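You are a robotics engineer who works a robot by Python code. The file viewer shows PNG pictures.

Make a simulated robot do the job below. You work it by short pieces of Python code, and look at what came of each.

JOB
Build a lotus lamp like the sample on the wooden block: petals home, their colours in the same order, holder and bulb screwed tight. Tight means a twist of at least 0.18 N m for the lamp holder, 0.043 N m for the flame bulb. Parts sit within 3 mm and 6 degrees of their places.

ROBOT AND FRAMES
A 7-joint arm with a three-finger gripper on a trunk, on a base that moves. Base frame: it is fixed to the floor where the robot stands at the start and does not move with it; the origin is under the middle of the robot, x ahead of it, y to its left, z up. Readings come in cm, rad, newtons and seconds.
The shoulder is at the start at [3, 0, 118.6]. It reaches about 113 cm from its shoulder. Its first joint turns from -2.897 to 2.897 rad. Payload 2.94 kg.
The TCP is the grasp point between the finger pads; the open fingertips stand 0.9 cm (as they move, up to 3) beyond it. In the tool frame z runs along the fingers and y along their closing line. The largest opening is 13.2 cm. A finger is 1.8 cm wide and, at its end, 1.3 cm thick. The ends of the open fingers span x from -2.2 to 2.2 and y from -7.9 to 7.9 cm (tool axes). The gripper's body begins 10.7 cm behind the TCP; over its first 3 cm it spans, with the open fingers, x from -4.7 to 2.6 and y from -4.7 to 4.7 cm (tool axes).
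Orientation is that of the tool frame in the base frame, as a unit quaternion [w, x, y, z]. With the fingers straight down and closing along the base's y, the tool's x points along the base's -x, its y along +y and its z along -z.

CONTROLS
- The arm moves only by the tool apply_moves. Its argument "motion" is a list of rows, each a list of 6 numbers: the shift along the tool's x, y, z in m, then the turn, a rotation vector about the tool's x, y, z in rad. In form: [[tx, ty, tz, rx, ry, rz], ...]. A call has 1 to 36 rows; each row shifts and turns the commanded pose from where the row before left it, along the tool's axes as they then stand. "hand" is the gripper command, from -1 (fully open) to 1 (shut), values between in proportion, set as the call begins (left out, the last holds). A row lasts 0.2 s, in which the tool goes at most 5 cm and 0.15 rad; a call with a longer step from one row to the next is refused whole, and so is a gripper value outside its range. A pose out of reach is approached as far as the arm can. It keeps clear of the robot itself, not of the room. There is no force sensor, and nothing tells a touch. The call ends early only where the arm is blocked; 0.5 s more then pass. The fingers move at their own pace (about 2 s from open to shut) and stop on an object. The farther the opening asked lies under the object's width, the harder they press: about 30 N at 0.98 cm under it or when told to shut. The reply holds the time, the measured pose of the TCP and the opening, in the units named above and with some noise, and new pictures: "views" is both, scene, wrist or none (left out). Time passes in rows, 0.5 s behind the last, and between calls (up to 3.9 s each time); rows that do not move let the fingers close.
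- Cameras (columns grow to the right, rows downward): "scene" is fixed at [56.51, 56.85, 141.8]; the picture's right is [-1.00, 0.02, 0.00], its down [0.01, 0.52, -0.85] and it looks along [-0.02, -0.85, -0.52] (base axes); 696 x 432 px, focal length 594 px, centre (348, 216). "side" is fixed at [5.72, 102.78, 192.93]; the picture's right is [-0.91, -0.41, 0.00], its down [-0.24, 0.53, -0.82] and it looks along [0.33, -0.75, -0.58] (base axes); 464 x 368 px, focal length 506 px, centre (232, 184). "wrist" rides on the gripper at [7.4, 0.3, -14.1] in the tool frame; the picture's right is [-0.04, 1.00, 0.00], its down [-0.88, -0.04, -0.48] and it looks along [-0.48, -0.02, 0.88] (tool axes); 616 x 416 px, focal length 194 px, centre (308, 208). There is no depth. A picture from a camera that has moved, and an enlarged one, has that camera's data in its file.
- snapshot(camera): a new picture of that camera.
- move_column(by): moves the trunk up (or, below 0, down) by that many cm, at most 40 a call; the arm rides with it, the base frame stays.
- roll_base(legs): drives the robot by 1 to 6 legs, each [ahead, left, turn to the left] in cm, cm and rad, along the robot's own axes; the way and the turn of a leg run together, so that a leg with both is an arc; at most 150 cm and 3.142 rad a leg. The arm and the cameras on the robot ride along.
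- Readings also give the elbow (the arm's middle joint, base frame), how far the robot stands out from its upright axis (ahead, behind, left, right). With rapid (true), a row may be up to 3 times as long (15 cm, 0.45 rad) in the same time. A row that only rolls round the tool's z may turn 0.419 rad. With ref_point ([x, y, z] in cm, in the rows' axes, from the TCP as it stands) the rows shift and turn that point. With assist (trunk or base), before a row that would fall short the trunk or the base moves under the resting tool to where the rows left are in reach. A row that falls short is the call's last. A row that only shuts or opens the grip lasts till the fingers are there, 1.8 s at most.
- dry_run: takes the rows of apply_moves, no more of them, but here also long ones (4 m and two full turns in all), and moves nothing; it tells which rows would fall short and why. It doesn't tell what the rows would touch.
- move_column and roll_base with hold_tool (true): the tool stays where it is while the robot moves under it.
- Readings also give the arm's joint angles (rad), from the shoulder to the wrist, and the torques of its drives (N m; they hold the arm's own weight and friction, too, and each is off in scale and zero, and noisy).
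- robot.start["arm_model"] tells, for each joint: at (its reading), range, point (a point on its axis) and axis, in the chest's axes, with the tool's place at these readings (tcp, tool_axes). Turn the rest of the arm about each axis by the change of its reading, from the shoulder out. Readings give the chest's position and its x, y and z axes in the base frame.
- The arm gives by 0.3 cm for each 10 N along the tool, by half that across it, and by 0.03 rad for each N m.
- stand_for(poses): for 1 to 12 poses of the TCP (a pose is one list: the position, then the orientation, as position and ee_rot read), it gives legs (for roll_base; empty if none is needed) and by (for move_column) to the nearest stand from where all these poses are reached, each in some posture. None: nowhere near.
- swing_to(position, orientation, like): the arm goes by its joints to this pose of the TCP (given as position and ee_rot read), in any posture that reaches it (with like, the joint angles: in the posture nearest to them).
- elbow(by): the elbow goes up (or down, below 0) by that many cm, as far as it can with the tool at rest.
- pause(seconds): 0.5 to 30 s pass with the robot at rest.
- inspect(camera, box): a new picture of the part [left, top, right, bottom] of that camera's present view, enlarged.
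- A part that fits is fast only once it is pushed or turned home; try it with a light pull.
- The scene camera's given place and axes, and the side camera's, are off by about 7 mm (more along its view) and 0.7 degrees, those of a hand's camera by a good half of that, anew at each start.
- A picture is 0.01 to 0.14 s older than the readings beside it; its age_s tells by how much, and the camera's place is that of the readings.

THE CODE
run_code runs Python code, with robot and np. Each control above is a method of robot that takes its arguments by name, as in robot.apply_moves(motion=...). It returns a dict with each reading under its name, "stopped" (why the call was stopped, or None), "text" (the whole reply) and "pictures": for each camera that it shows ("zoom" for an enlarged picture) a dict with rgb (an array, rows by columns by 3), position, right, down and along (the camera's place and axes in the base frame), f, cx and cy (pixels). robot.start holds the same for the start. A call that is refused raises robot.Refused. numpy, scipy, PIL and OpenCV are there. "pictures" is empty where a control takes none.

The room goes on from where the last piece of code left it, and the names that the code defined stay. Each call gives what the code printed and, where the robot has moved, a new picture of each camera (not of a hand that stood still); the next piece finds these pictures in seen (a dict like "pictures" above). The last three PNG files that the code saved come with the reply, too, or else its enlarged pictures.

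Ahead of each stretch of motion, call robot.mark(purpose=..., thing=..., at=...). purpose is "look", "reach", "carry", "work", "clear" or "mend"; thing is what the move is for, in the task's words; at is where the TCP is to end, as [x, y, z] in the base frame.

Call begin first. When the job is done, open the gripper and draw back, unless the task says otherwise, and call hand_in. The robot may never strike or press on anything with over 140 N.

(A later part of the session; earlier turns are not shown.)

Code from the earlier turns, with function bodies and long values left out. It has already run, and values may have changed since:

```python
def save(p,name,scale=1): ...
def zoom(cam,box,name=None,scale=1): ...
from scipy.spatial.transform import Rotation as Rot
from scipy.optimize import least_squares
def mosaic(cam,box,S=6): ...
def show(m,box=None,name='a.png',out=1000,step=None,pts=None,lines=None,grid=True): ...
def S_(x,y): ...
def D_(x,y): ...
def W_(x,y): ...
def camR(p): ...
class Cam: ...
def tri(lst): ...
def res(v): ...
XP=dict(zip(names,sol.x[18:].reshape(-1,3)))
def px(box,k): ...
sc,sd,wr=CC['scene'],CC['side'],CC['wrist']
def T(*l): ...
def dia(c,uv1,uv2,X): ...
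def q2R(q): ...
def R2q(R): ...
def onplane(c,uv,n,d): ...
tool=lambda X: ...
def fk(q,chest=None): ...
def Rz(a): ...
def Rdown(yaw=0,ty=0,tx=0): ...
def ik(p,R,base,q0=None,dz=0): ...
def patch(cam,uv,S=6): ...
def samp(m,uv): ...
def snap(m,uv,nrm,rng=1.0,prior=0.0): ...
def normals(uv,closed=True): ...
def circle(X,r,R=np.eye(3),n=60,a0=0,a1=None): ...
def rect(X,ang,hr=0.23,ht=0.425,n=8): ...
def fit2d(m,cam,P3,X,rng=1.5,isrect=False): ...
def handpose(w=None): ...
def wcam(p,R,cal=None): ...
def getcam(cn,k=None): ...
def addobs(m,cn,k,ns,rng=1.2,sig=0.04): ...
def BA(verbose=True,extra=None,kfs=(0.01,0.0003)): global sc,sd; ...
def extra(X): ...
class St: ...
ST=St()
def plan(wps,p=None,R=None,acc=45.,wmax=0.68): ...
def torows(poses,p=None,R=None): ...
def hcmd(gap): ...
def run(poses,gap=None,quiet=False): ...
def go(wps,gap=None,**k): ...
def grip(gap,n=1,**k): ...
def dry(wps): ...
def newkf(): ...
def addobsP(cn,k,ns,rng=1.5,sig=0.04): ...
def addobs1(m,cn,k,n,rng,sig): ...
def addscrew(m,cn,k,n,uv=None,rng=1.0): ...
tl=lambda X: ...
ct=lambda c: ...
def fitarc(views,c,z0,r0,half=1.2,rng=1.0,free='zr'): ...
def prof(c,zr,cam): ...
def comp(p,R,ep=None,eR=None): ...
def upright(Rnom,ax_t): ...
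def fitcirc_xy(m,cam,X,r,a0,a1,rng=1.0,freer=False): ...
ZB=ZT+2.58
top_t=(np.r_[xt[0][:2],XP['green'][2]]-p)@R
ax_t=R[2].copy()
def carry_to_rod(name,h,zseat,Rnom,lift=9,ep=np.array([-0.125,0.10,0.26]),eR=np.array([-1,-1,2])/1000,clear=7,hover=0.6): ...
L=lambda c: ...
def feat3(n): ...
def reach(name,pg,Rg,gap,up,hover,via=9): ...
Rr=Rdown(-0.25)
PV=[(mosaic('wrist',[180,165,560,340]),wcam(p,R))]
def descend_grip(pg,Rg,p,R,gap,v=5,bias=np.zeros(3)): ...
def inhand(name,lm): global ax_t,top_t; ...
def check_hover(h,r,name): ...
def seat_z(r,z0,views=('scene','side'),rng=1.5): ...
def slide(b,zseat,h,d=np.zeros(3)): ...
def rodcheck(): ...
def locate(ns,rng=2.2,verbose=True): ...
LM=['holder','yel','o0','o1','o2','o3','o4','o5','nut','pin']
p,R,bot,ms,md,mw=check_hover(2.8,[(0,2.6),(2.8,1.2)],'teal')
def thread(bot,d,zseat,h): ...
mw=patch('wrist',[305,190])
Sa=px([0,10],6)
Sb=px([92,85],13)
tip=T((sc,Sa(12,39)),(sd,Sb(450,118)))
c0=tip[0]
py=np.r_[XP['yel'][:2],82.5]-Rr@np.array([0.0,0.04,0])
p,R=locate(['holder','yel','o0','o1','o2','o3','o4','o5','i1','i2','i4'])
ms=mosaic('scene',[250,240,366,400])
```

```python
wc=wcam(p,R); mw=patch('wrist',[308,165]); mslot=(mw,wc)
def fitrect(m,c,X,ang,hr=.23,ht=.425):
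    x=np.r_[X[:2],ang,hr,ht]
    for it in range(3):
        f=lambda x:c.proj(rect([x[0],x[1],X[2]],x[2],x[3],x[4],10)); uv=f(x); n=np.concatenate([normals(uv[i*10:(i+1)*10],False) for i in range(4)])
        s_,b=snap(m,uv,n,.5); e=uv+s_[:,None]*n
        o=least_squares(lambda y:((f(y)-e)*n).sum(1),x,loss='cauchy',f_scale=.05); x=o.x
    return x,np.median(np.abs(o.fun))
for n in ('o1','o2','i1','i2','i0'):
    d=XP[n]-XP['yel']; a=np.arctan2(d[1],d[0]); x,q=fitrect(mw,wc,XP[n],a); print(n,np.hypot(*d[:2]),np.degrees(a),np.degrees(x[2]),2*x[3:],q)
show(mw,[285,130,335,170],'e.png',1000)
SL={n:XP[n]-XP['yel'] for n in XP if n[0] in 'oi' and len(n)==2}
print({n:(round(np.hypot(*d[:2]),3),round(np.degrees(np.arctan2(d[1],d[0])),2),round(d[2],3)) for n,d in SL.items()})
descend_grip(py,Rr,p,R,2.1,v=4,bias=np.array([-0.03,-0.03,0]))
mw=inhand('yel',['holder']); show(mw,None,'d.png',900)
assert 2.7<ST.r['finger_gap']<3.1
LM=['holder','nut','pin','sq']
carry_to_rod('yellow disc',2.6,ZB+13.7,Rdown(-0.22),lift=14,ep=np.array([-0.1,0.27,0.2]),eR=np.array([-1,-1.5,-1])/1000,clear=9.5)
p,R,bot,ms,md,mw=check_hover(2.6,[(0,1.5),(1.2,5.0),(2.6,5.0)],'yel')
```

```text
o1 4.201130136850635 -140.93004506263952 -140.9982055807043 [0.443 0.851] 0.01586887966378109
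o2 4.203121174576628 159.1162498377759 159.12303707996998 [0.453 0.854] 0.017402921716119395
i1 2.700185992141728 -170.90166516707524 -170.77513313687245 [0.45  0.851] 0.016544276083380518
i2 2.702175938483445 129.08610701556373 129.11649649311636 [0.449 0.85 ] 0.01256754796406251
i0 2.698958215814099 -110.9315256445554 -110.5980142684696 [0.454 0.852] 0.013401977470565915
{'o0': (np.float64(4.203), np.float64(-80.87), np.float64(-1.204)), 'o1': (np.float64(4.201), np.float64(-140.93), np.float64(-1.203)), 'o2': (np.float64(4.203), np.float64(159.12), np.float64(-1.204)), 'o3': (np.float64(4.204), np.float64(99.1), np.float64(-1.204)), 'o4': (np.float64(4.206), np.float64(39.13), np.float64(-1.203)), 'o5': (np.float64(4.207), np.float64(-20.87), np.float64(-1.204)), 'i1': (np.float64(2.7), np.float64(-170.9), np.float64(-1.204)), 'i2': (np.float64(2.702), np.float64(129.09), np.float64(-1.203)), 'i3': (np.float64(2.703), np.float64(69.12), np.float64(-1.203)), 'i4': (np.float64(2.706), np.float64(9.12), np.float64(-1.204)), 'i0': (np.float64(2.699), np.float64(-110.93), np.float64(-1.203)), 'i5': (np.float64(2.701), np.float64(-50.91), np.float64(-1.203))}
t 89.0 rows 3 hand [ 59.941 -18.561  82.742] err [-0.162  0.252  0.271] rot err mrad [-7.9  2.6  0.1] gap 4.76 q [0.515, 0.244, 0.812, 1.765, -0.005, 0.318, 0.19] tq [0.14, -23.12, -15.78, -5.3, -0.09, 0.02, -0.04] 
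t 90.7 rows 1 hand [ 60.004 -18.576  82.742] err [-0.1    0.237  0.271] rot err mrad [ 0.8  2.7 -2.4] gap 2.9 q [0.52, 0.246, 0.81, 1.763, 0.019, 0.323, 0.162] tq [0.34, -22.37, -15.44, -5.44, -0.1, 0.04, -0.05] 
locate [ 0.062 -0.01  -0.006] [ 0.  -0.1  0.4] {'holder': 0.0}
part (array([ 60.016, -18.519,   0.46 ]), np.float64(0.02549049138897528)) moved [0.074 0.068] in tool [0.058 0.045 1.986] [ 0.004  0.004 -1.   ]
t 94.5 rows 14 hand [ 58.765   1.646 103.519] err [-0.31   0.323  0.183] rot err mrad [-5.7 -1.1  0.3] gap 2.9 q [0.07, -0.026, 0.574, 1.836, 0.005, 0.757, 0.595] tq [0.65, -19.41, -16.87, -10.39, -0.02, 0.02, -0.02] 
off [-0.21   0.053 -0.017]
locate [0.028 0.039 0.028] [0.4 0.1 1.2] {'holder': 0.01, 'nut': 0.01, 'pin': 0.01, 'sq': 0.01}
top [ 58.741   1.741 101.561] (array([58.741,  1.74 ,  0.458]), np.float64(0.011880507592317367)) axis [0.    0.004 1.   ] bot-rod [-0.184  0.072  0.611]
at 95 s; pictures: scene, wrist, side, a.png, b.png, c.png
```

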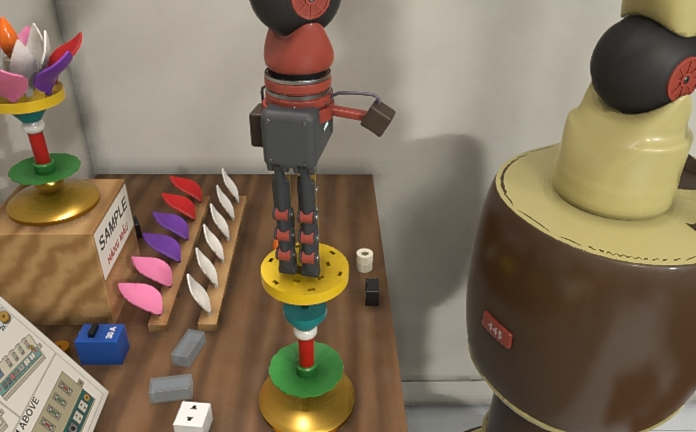

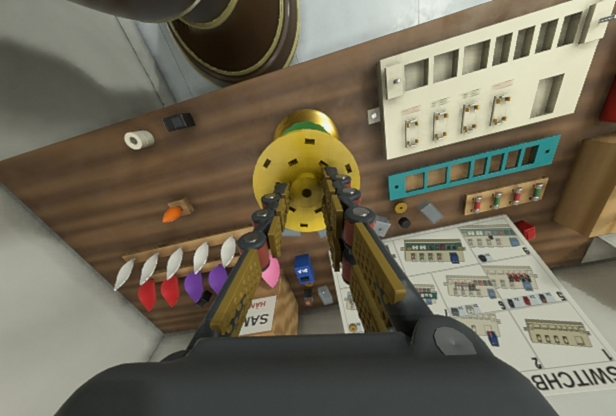

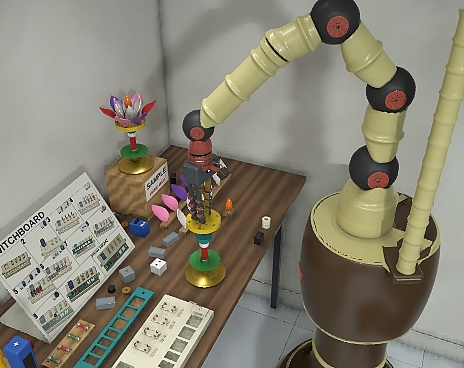

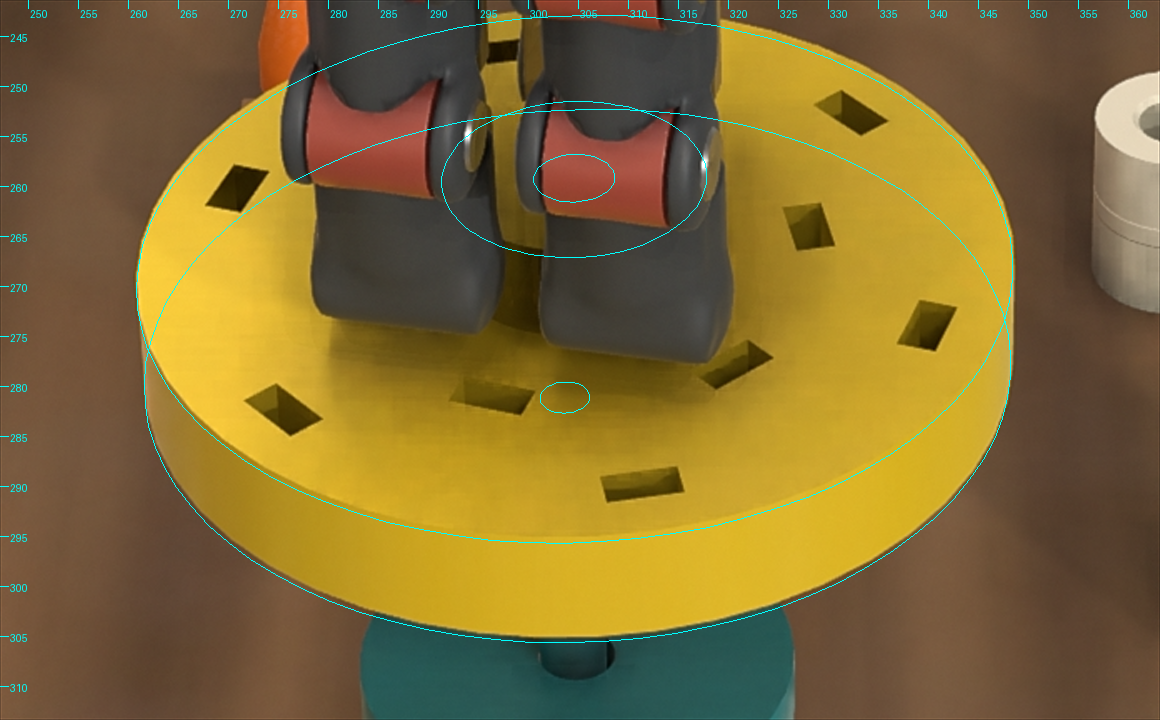

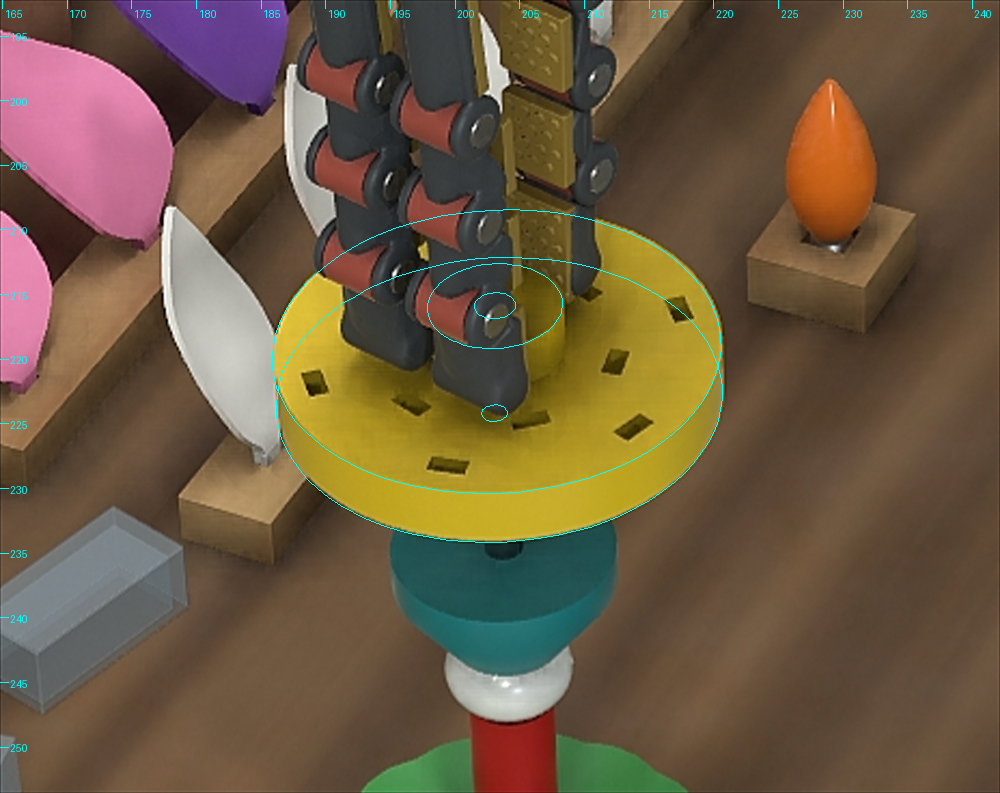

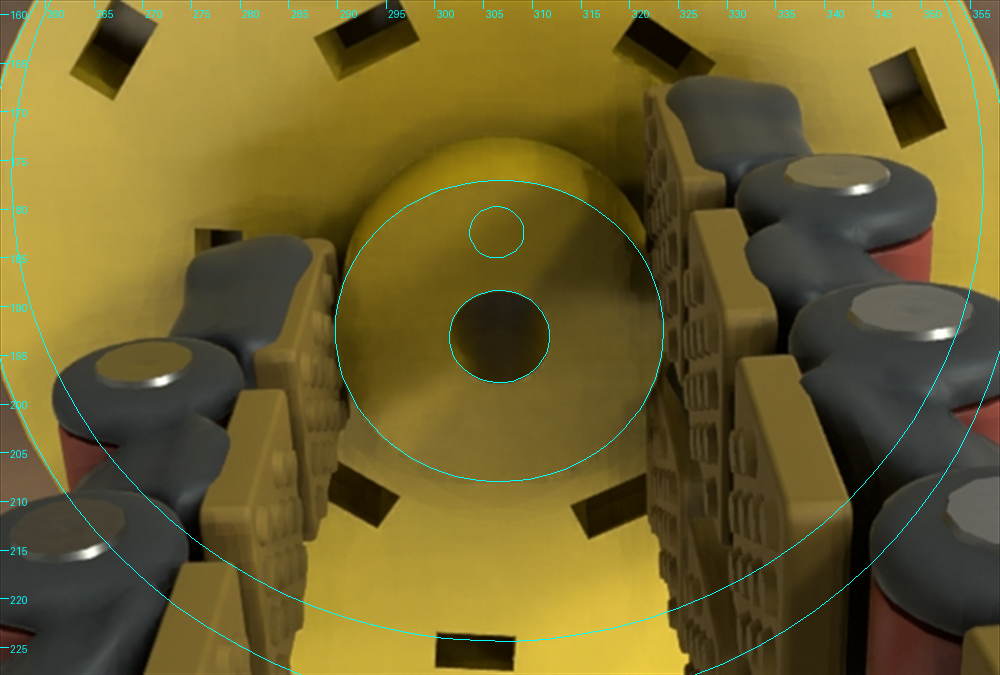

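```python
SLOT={**{f'O{i}':(4.2,60*i) for i in range(6)},**{f'I{i}':(2.7,60*i+30) for i in range(6)}}
def discR(x): return Rot.from_rotvec([x[3],x[4],0]).as_matrix()@Rz(x[5])
def slotpos(x,n):
    r,a=SLOT[n]; a=np.radians(a); R=discR(x); return x[:3]+R@np.array([r*np.cos(a),r*np.sin(a),0]),R@Rz(a)
def slotpts(x,n,k=8):
    X,R=slotpos(x,n); return X+rect(np.zeros(3),0,.225,.425,k)@R.T
def slotobs(m,c,x,ns,rng=1.5):
    D=[]
    for n in ns:
        X,_=slotpos(x,n); u=c.proj(X)
        if not(m['l']+3<u[0]<m['l']+m['rgb'].shape[1]/m['S']-3 and m['t']+3<u[1]<m['t']+m['rgb'].shape[0]/m['S']-3): continue
        uv,q,e=fit2d(m,c,slotpts(x,n),X,rng,True)
        if q<0.035 and abs(e)<0.12: D.append((c,n,uv))
    return D
def fitdisc(D,x0,prior=(1,1,1,.05,.05,1),verbose=True):
    f=lambda x:np.concatenate([(c.proj(slotpos(x,n)[0])-uv)/.05 for c,n,uv in D]+[(x-x0)/np.array(prior)])
    o=least_squares(f,x0,loss='soft_l1',f_scale=1.5); o=least_squares(f,o.x,loss='cauchy',f_scale=2)
    if verbose: print('disc',o.x[:3],'tilt mrad',np.round(o.x[3:5]*1000,1),'ang',np.degrees(o.x[5]).round(2),[(c.name[:2],n,round(float(np.linalg.norm(o.fun[2*i:2*i+2]))*.05,2)) for i,(c,n,_) in enumerate(D)])
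    return o.x
x0=np.r_[p+R@(top_t-ax_t*1.2)+[0.03,0,0.07],0,0,np.radians(39.1+1.7)]
wc=wcam(p,R); mw2=patch('wrist',[305,165])
D=slotobs(ms,sc,x0,SLOT,1)+slotobs(md,sd,x0,SLOT,.7)+slotobs(mw2,wc,x0,SLOT,1)+slotobs(mw,wc,x0,['O5'],1)
xd=fitdisc(D,x0); axw=discR(xd)[:,2]; bot=xd[:3]-axw*1.4; print('bot-rod',bot-XP['rod'])
```

```text
disc [ 58.732   1.737 100.464] tilt mrad [-3.5  0.6] ang 41.11 [('sc', 'O0', 0.06), ('sc', 'O1', 0.04), ('sc', 'O2', 0.04), ('sc', 'O3', 0.04), ('sc', 'O5', 0.07), ('sc', 'I0', 0.05), ('sc', 'I1', 0.06), ('sc', 'I2', 0.03), ('si', 'O0', 0.09), ('si', 'O1', 0.09), ('si', 'O2', 0.09), ('si', 'O3', 0.09), ('si', 'I0', 0.11), ('si', 'I1', 0.11), ('si', 'I2', 0.09), ('wr', 'O1', 0.4), ('wr', 'O2', 0.4), ('wr', 'O3', 0.37), ('wr', 'I2', 0.36)]
bot-rod [-0.193  0.074  0.714]
at 95 s; pictures: 605_zoom.png
```

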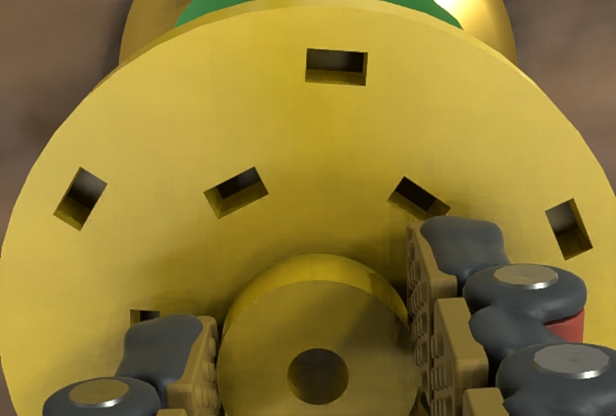

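```python
top_t=(xd[:3]+axw*1.2-p)@R
thread(bot,np.array([0.16,-0.06,0]),ZB+13.7,2.6)
mw=patch('wrist',[305,190]); show(mw,None,'a.png',700)
```

```text
t 95.8 rows 5 hand [ 59.003   1.53  102.146] err [-0.233  0.267  0.175] rot err mrad [-7.3  1.1 -0.1] gap 2.9 q [0.073, -0.009, 0.59, 1.831, 0.003, 0.73, 0.592] tq [0.53, -20.55, -17.34, -9.91, 0.09, -0.04, -0.06] 
locate [ 0.035  0.013 -0.014] [ 1.2 -0.9  1.5] {'holder': 0.01, 'nut': 0.0, 'pin': 0.01, 'sq': 0.01}
entered [ 0.046 -0.073 -0.701]
t 97.2 rows 6 hand [ 58.896   1.537 101.056] err [-0.317  0.238  2.253] rot err mrad [ 0.7 -2.4  1.9] gap 2.9 q [0.075, 0.019, 0.602, 1.817, 0.012, 0.702, 0.583] tq [0.82, 1.2, 0.22, -1.72, 0.09, -2.86, -0.05] 
locate [ 0.033 -0.015 -0.003] [ 0.6 -1.1 -0.1] {'holder': 0.0, 'nut': 0.01, 'pin': 0.01, 'sq': 0.01}
seated [-0.046 -0.061  2.14 ]
at 97 s; pictures: scene, wrist, side, a.png
```

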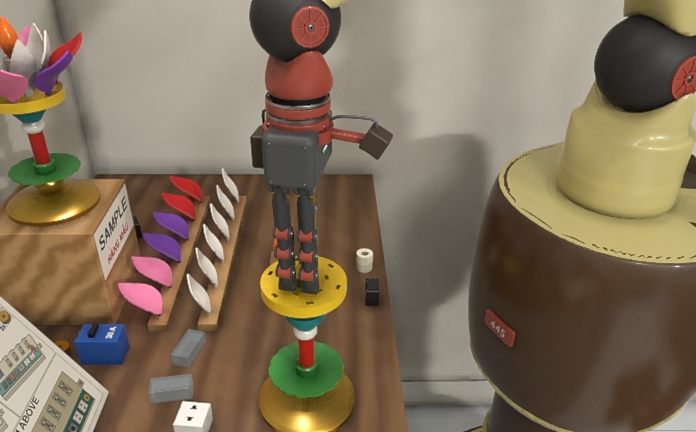

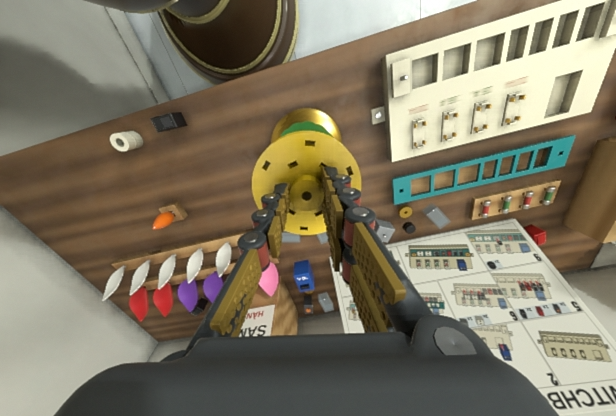

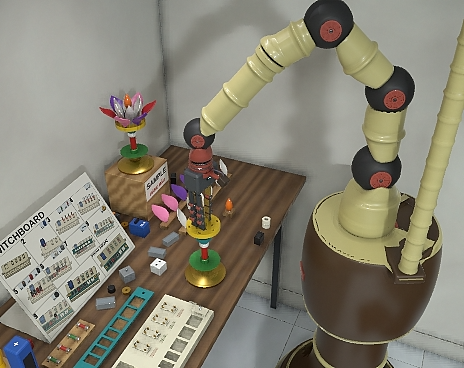

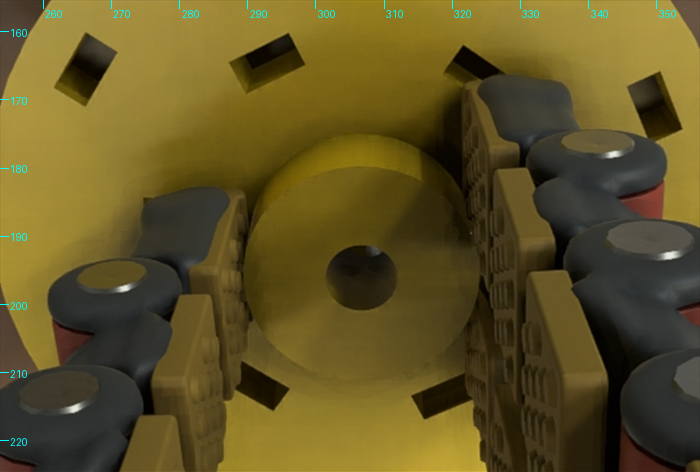

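```python
robot.mark(purpose='mend',thing='yellow disc',at=[59.0,1.6,101.2])
r=go([(ST.p+[0.03,0.03,2.25],None,4)])
p,R=locate(LM); print(p)
wc=wcam(p,R); top=p+R@top_t+[0,0,.5]
ms=patch('scene',sc.proj(top-[0,0,1.2])); md=patch('side',sd.proj(top-[0,0,1.2])); mw2=patch('wrist',[305,168]); mw=patch('wrist',[305,195])
x0=np.r_[top-[0,0,1.2],0,0,np.radians(41.1)]
for it in range(2):
    D=slotobs(ms,sc,x0,SLOT,2.5 if it==0 else 1)+slotobs(md,sd,x0,SLOT,1.5 if it==0 else .7)+slotobs(mw2,wc,x0,SLOT,2.5 if it==0 else 1)
    x0=fitdisc(D,x0)
xd=x0; axw=discR(xd)[:,2]; bot=xd[:3]-axw*1.4; print('bot-rod',bot-XP['rod'],'top-rod',xd[:3]+axw*1.2-XP['rod'],'in tool',(xd[:3]+axw*1.2-p)@R)
rodcheck2=ms
show(ms,None,'a.png',1160); show(mw,[290,180,322,212],'b.png',800,lines=[wc.proj(circle(XP['rod'],.29,n=41,a1=2*np.pi)),wc.proj(circle(xd[:3]+axw*1.2,.46,n=41,a1=2*np.pi))])
ms2=mosaic('scene',[250,290,366,432]); show(ms2,None,'c.png',900)
```

```text
t 98.2 rows 4 hand [ 59.018   1.695 101.183] err [-0.225  0.366  0.13 ] rot err mrad [-7.7  5.9  1.5] gap 2.9 q [0.073, 0.009, 0.599, 1.826, 0.005, 0.714, 0.59] tq [0.24, -21.23, -19.38, -12.08, -0.23, -0.72, -0.08] 
locate [ 0.016 -0.073 -0.097] [ 0.1 -0.8 -0.3] {'holder': 0.01, 'nut': 0.01, 'pin': 0.01, 'sq': 0.01}
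[ 59.034   1.623 101.086]
disc [59.012  1.664 98.495] tilt mrad [-1.   9.1] ang 40.88 [('sc', 'O0', 0.07), ('sc', 'O1', 0.04), ('sc', 'O2', 0.04), ('sc', 'O3', 0.05), ('sc', 'O5', 0.05), ('sc', 'I0', 0.05), ('sc', 'I2', 0.05), ('si', 'O0', 0.08), ('si', 'O1', 0.07), ('si', 'O2', 0.08), ('si', 'O3', 0.08), ('si', 'I0', 0.07), ('si', 'I2', 0.07), ('wr', 'O1', 0.41), ('wr', 'O2', 0.4), ('wr', 'O3', 0.37), ('wr', 'I2', 0.37)]
disc [59.013  1.664 98.495] tilt mrad [-0.8  9.3] ang 40.88 [('sc', 'O0', 0.05), ('sc', 'O1', 0.02), ('sc', 'O2', 0.03), ('sc', 'O3', 0.05), ('sc', 'O5', 0.05), ('sc', 'I0', 0.03), ('sc', 'I1', 0.15), ('sc', 'I2', 0.04), ('si', 'O0', 0.08), ('si', 'O1', 0.08), ('si', 'O2', 0.09), ('si', 'O3', 0.08), ('si', 'I2', 0.08), ('wr', 'O1', 0.43), ('wr', 'O2', 0.42), ('wr', 'O3', 0.38), ('wr', 'I2', 0.38)]
bot-rod [ 0.076  0.004 -1.255] top-rod [0.1   0.006 1.345] in tool [0.007 0.045 1.391]
at 98 s; pictures: scene, wrist, side, a.png, b.png, c.png
```

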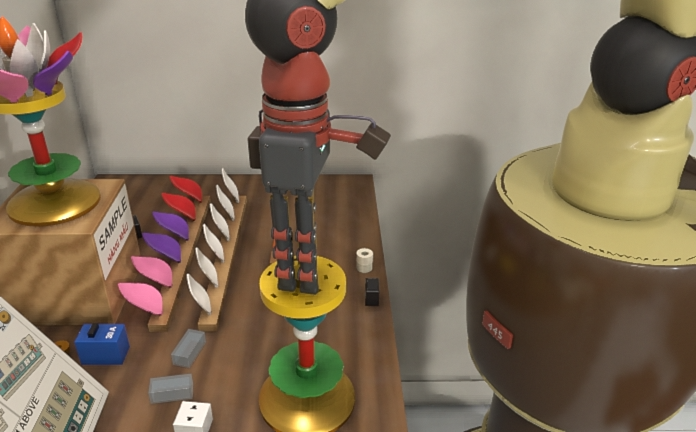

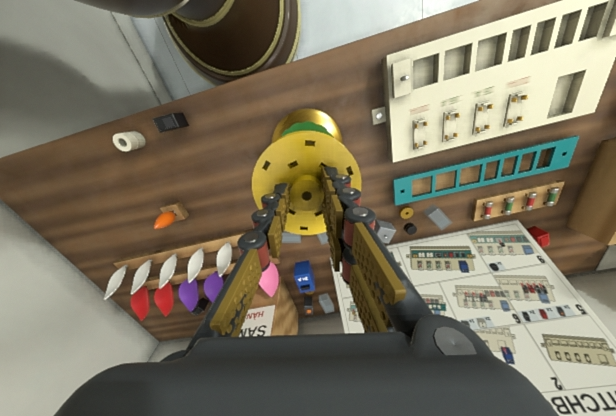

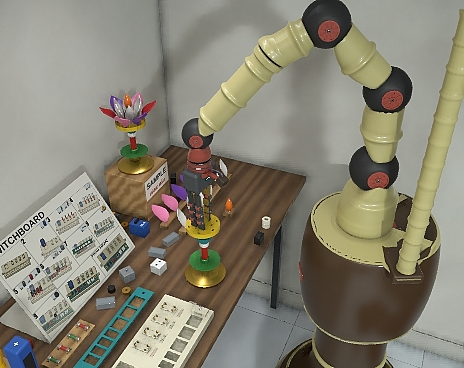

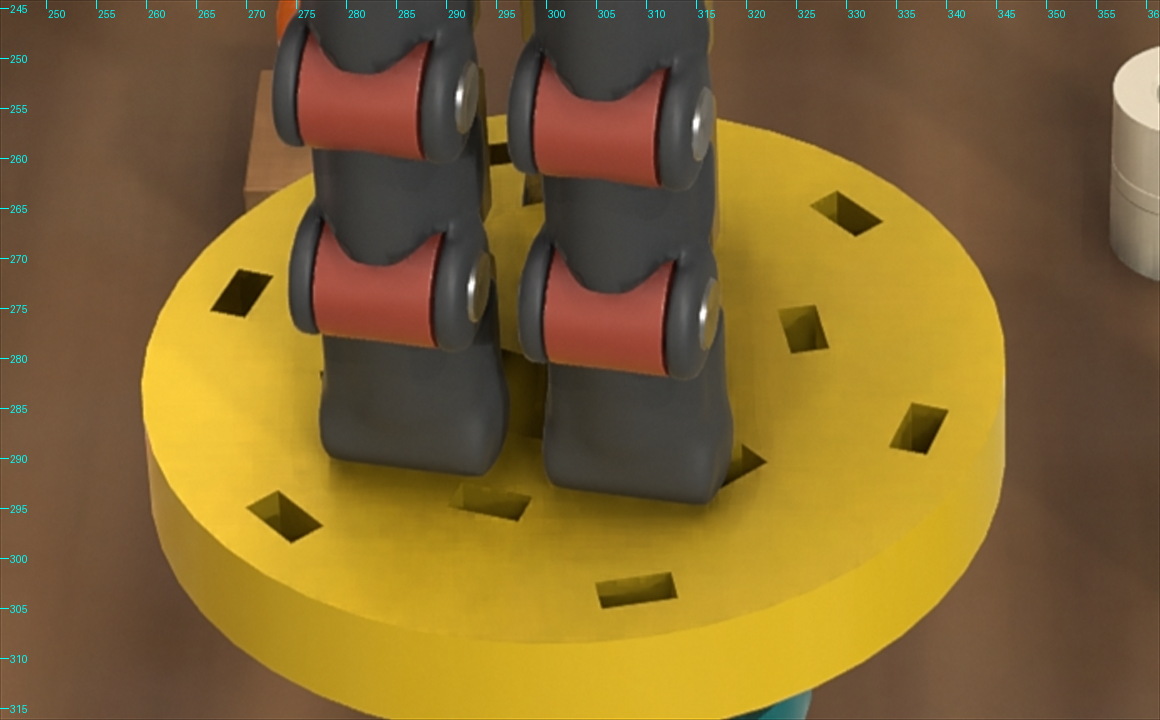

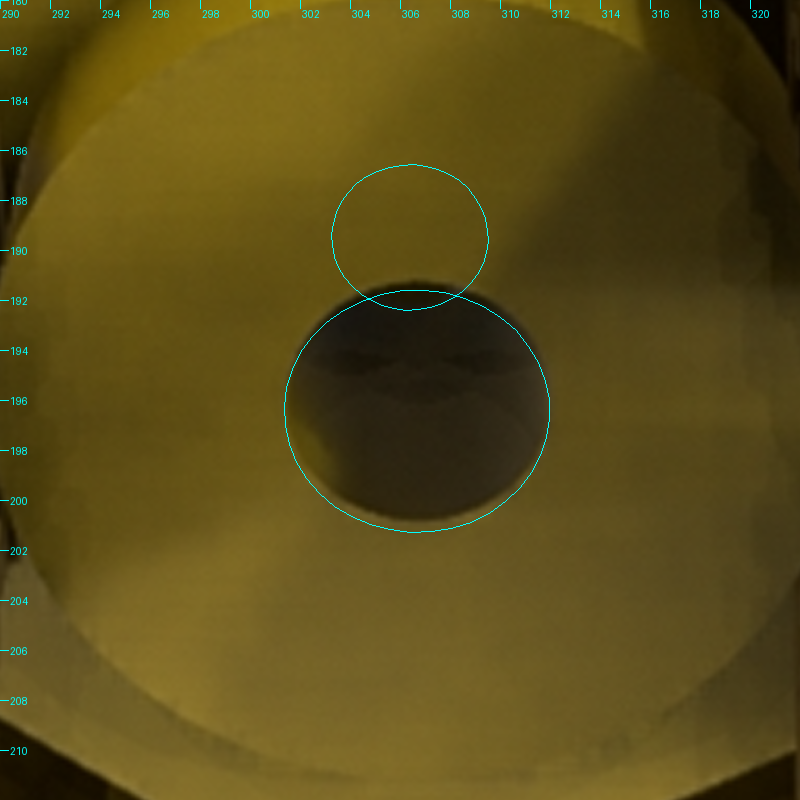

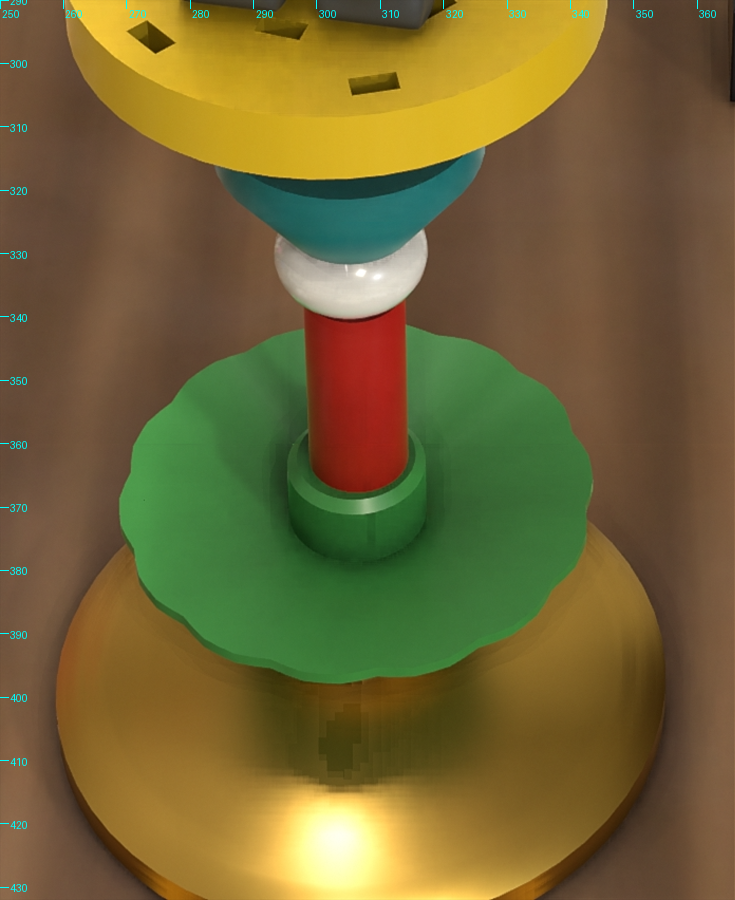

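```python
top_t=(xd[:3]+axw*1.2-p)@R; ax_t=axw@R
def discnow(verbose=False):
    p,R=locate(LM,verbose=verbose); wc=wcam(p,R); c=p+R@(top_t-ax_t*1.2)
    ms=patch('scene',sc.proj(c)); md=patch('side',sd.proj(c)); mw2=patch('wrist',[305,168])
    x0=np.r_[c,0,0,xd[5]]
    D=slotobs(ms,sc,x0,SLOT,1.5)+slotobs(md,sd,x0,SLOT,1)+slotobs(mw2,wc,x0,SLOT,1.5)
    x=fitdisc(D,x0,verbose=verbose); b=x[:3]-discR(x)[:,2]*1.4; print('bot-rod',b-XP['rod'],'tilt',x[3:5]*1000,'slip',x[:3]-c); return x,b
Rc=Rot.from_rotvec([0.001,-0.007,0]).as_matrix()@ST.R
d=np.array([-0.12,-0.01,0])
r=run([(ST.p+d+[0,0,.08],Rc),(ST.p+d+[0,0,.03],Rc),(ST.p+d+[0,0,-.2],Rc),(ST.p+d+[0,0,-.45],Rc)])
x,b=discnow()
```

```text
t 99.4 rows 4 hand [ 58.868   1.523 100.957] err [-0.255  0.203  0.354] rot err mrad [ 3.6 -0.7  0.5] gap 2.9 q [0.077, -0.003, 0.606, 1.84, 0.014, 0.688, 0.581] tq [0.76, -19.62, -16.36, -8.76, -0.24, 0.18, 0.04] 
bot-rod [ 0.018 -0.048 -1.468] tilt [ 9.452 -4.77 ] slip [-0.011  0.008 -0.028]
at 99 s; pictures: scene, wrist, side, 640_zoom.png, 641_zoom.png, 642_zoom.png
```

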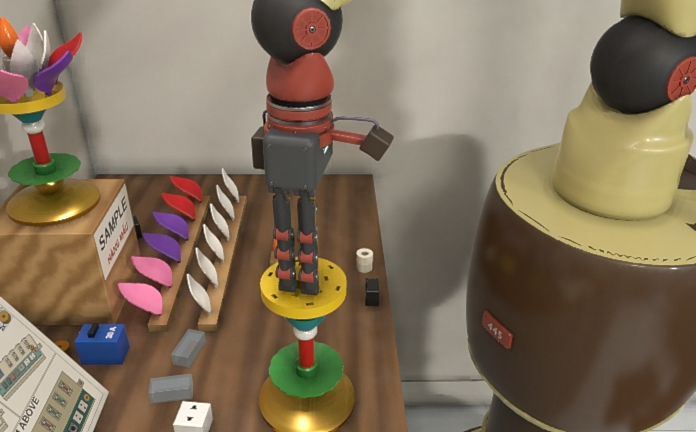

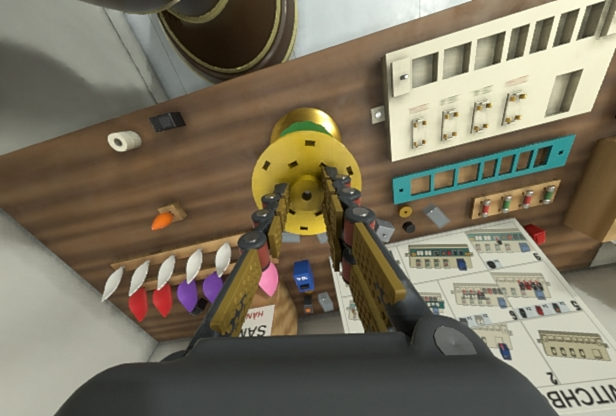

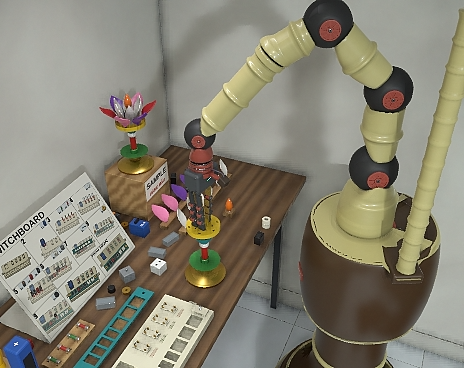

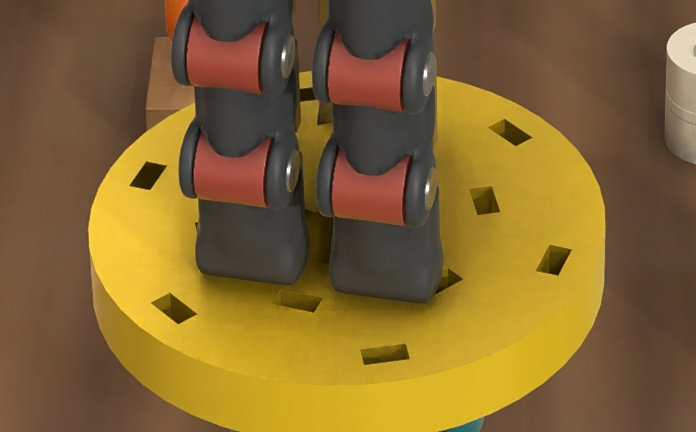

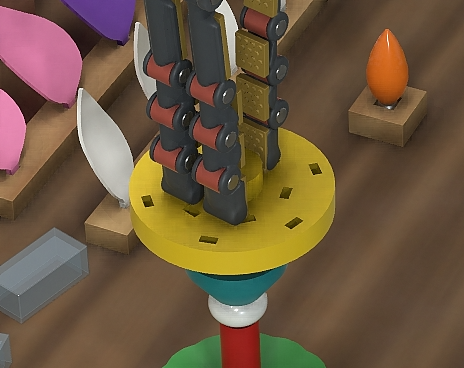

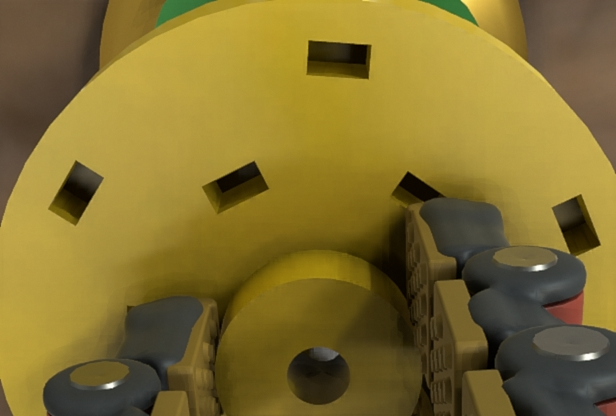

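```python
robot.mark(purpose='carry',thing='yellow disc',at=[58.95,1.6,98.45])
r=go([(ST.p+[0,0.02,-0.8],None,2.5)])
x,b=discnow()
assert b[2]-XP['rod'][2]<-2.0
r=go([(ST.p+[-0.5*(b[0]-XP['rod'][0]),-0.5*(b[1]-XP['rod'][1]),ZB+13.7+0.03-b[2]],None,2.5)])
x,b=discnow(); print(b[2]-(ZB+13.7))
mw=patch('wrist',[305,190]); show(mw,None,'a.png',700)
```

```text
t 100.1 rows 2 hand [ 58.859   1.501 100.121] err [-0.264  0.162  0.318] rot err mrad [0.5 0.9 2.1] gap 2.9 q [0.077, 0.01, 0.614, 1.834, 0.012, 0.674, 0.583] tq [0.45, -19.43, -17.22, -10.06, -0.24, -0.34, -0.04] 
bot-rod [ 0.056 -0.004 -2.328] tilt [ 7.863 -2.411] slip [-0.006  0.006 -0.022]
t 101.2 rows 4 hand [58.94   1.695 98.492] err [-0.155  0.353  0.251] rot err mrad [0.1 3.6 2.1] gap 2.9 q [0.075, 0.03, 0.63, 1.831, 0.012, 0.642, 0.585] tq [0.37, -19.6, -17.05, -9.8, 0.05, -0.18, -0.11] 
bot-rod [ 0.044  0.038 -3.88 ] tilt [ 7.308 -2.213] slip [-0.02   0.008 -0.014]
0.039564159713634695
at 101 s; pictures: scene, wrist, side, a.png
```

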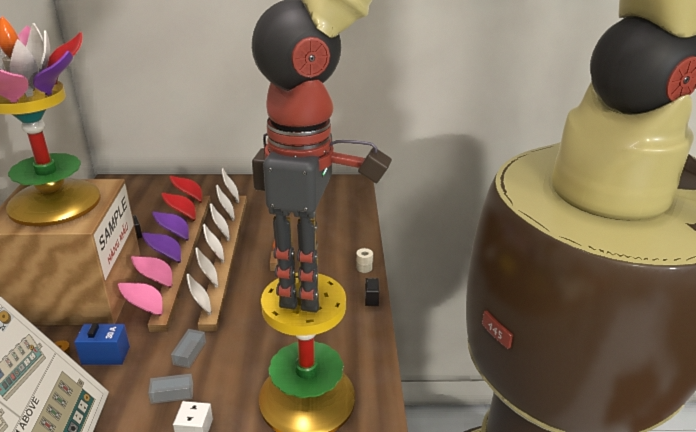

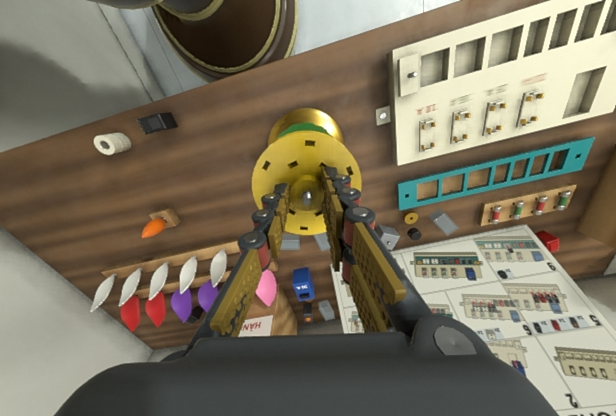

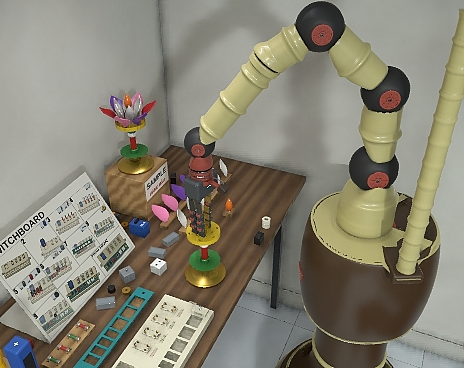

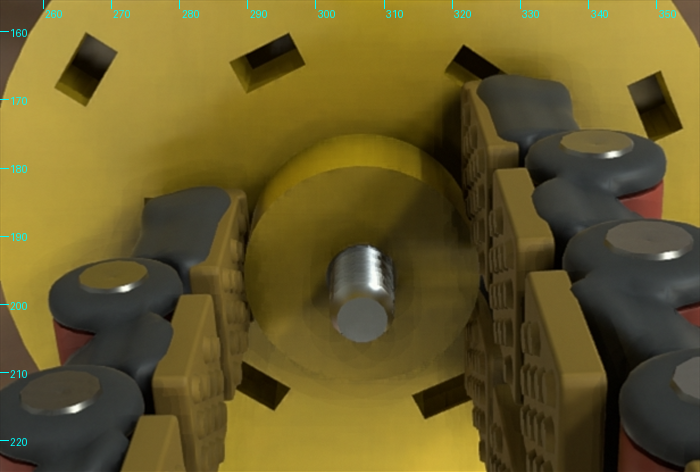

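```python
robot.mark(purpose='clear',thing='yellow disc',at=[59,1.7,104])
r=run([(ST.p+[0,0,0.03],ST.R),(ST.p+[0,0,0.08],ST.R)],gap=4.2)
EP=np.array([-0.17,0.25,0.18]); ER=np.array([0,0,0])/1000
Rh=Rdown(1.5); ph=XP['holder']+[0,0,0.3]-Rh@np.array([0.0,0.04,0])
a,Ra=comp(ph,Rh,EP,ER)
P=plan([(np.r_[ST.p[:2],105.5],Rdown(-0.1),20,2.5),(a+[0,2,13],Rdown(1.2),24,6),(a+[0,0,3.2],Ra,12)])
print(len(P)); print(np.array([p_ for p_,_ in P]))
print(robot.dry_run(motion=torows(P))['text'])
robot.mark(purpose='reach',thing='lamp holder',at=[float(x) for x in ph])
r=run(P,gap=4.6)
p,R=locate(['holder']); print(p-ph)
rodcheck()
ms=patch('scene',sc.proj(XP['rod']-[0,0,2])); md=patch('side',sd.proj(XP['rod']-[0,0,2]))
x0=np.r_[XP['rod'][:2],ZB+15.1,0,0,np.radians(41)]
xd=fitdisc(slotobs(ms,sc,x0,SLOT,1.5)+slotobs(md,sd,x0,SLOT,1),x0)
show(ms,None,'a.png',1160); mw=patch('wrist',[305,190]); show(mw,None,'b.png',900)
```

```text
t 102.4 rows 2 hand [58.915  1.717 98.512] err [-0.18   0.376  0.19 ] rot err mrad [-1.1  4.   2.1] gap 4.19 q [0.073, 0.031, 0.63, 1.831, 0.01, 0.642, 0.586] tq [0.62, -18.82, -15.58, -8.26, 0.02, 0.03, -0.03] 
17
[[ 59.095   1.341  99.207]
 [ 59.095   1.341 101.863]
 [ 58.816   0.528 104.785]
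 [ 57.897  -2.157 104.086]
 [ 56.927  -4.988 102.941]
 [ 55.958  -7.818 101.797]
 [ 54.988 -10.649 100.653]
 [ 54.019 -13.479  99.509]
 [ 53.049 -16.309  98.364]
 [ 52.08  -19.14   97.22 ]
 [ 51.131 -21.927  96.005]
 [ 50.371 -24.334  94.188]
 [ 49.973 -25.796  92.248]
 [ 49.783 -26.748  90.081]
 [ 49.751 -27.304  87.769]
 [ 49.751 -27.759  85.54 ]
 [ 49.751 -27.936  84.673]]
every row is in reach
t 107.0 rows 17 hand [ 49.722 -27.835  84.873] err [-0.03   0.101  0.201] rot err mrad [-1.3 -3.3  3.8] gap 4.6 q [0.796, 0.056, 0.871, 1.97, 0.012, 0.239, -1.861] tq [0.34, -17.46, -13.59, -4.13, -0.05, 0.02, -0.04] 
locate [-0.034 -0.064 -0.025] [-0.1  0.1  0. ] {'holder': 0.0}
[ 0.106 -0.213  3.196]
rod px shift [-0.01   0.037] 0.014620898430542609
disc [58.969  1.702 95.834] tilt mrad [-0.4 -0.2] ang 40.83 [('sc', 'O0', 0.05), ('sc', 'O1', 0.02), ('sc', 'O2', 0.05), ('sc', 'O3', 0.02), ('sc', 'O4', 0.02), ('sc', 'O5', 0.04), ('sc', 'I0', 0.03), ('sc', 'I1', 0.02), ('sc', 'I2', 0.04), ('sc', 'I4', 0.03), ('sc', 'I5', 0.04), ('si', 'O0', 0.06), ('si', 'O1', 0.06), ('si', 'O2', 0.06), ('si', 'O3', 0.06), ('si', 'O4', 0.06), ('si', 'O5', 0.06), ('si', 'I0', 0.05), ('si', 'I1', 0.06), ('si', 'I2', 0.07), ('si', 'I3', 0.06), ('si', 'I5', 0.06)]
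at 107 s; pictures: scene, wrist, side, a.png, b.png
```

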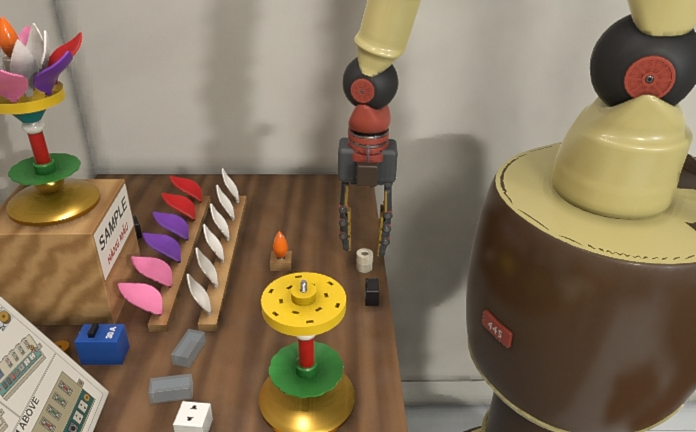

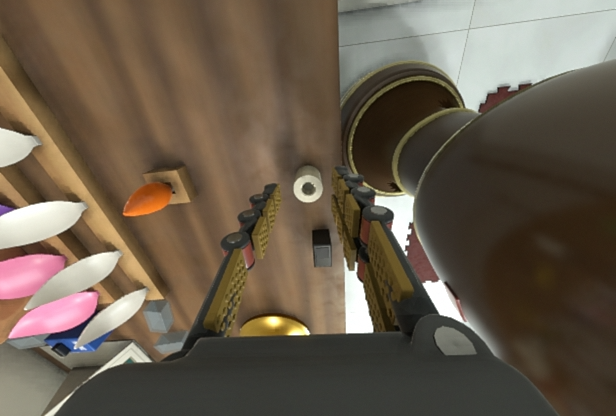

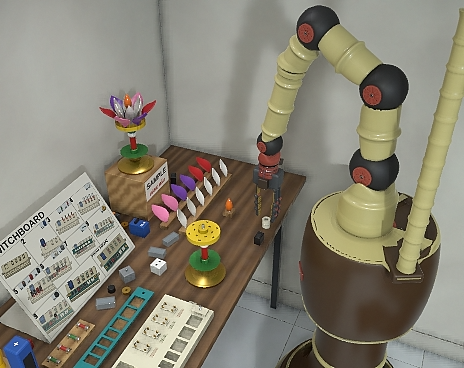

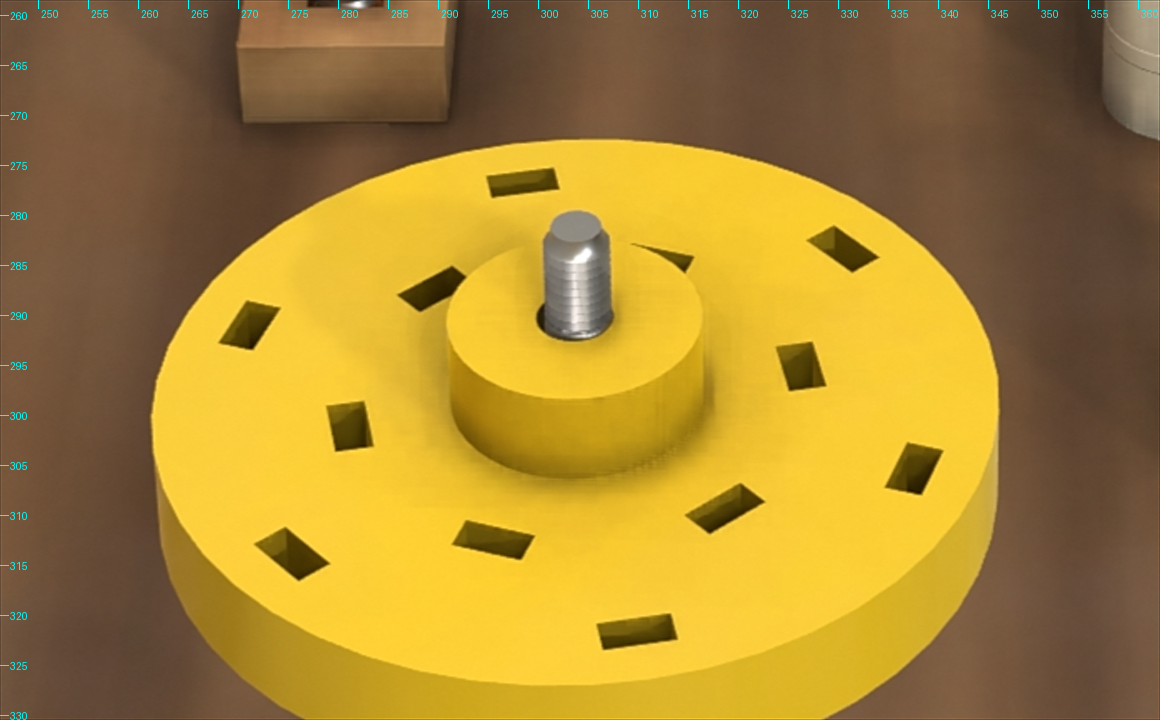

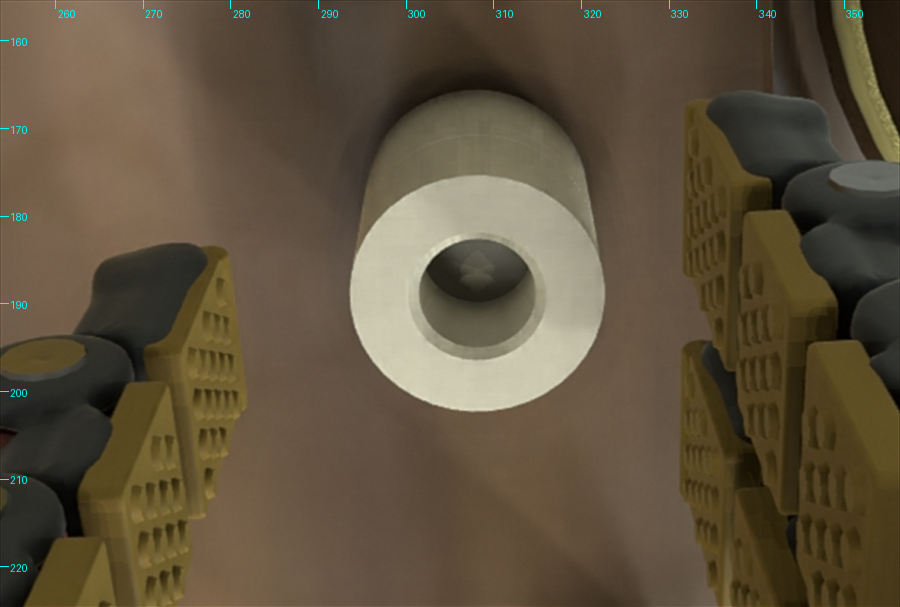

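```python
def descend_grip2(pg,Rg,p,R,gap,lm,v=4,tol=0.07):
    Rc=Rot.from_matrix(Rg@R.T).as_matrix()@ST.R; a=ST.p+pg-p; h=ST.p[2]-a[2]
    go([(a+[0,0,h*.55],Rc,7,h*.35),(a,Rc,v)])
    p,R=locate(lm); e=pg-p; print('grip offset',e)
    if np.linalg.norm(e[:2])>tol: run([(ST.p+e*.8,ST.R)]*4,gap)
    else: grip(gap,1)
descend_grip2(ph,Rh,p,R,1.7,['holder'])
mw=inhand('holder',[]); show(mw,None,'d.png',900)
assert 2.5<ST.r['finger_gap']<2.9
```

```text
t 108.4 rows 4 hand [ 49.61  -27.721  81.747] err [-0.035  0.003  0.27 ] rot err mrad [ 0.8 -3.5  0.6] gap 4.6 q [0.794, 0.124, 0.911, 1.925, 0.014, 0.182, -1.855] tq [0.28, -19.06, -13.6, -3.64, -0.13, -0.01, 0.01] 
locate [-0.068 -0.096 -0.041] [-0.  0.  0.] {'holder': 0.01}
grip offset [ 0.039  0.131 -0.053]
t 109.2 rows 4 hand [ 49.515 -27.577  81.672] err [-0.161  0.042  0.238] rot err mrad [ 0.4 -1.8  0.8] gap 2.75 q [0.791, 0.126, 0.913, 1.925, 0.014, 0.182, -1.85] tq [0.5, -17.75, -13.91, -3.32, -0.02, 0.07, -0.04] 
locate [0. 0. 0.] [0. 0. 0.] {}
part (array([ 49.485, -27.605,   1.415]), np.float64(0.02288194423161383)) moved [-0.057  0.078] in tool [0.031 0.027 0.32 ] [-0.002  0.002 -1.   ]
at 109 s; pictures: scene, wrist, side, d.png
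```

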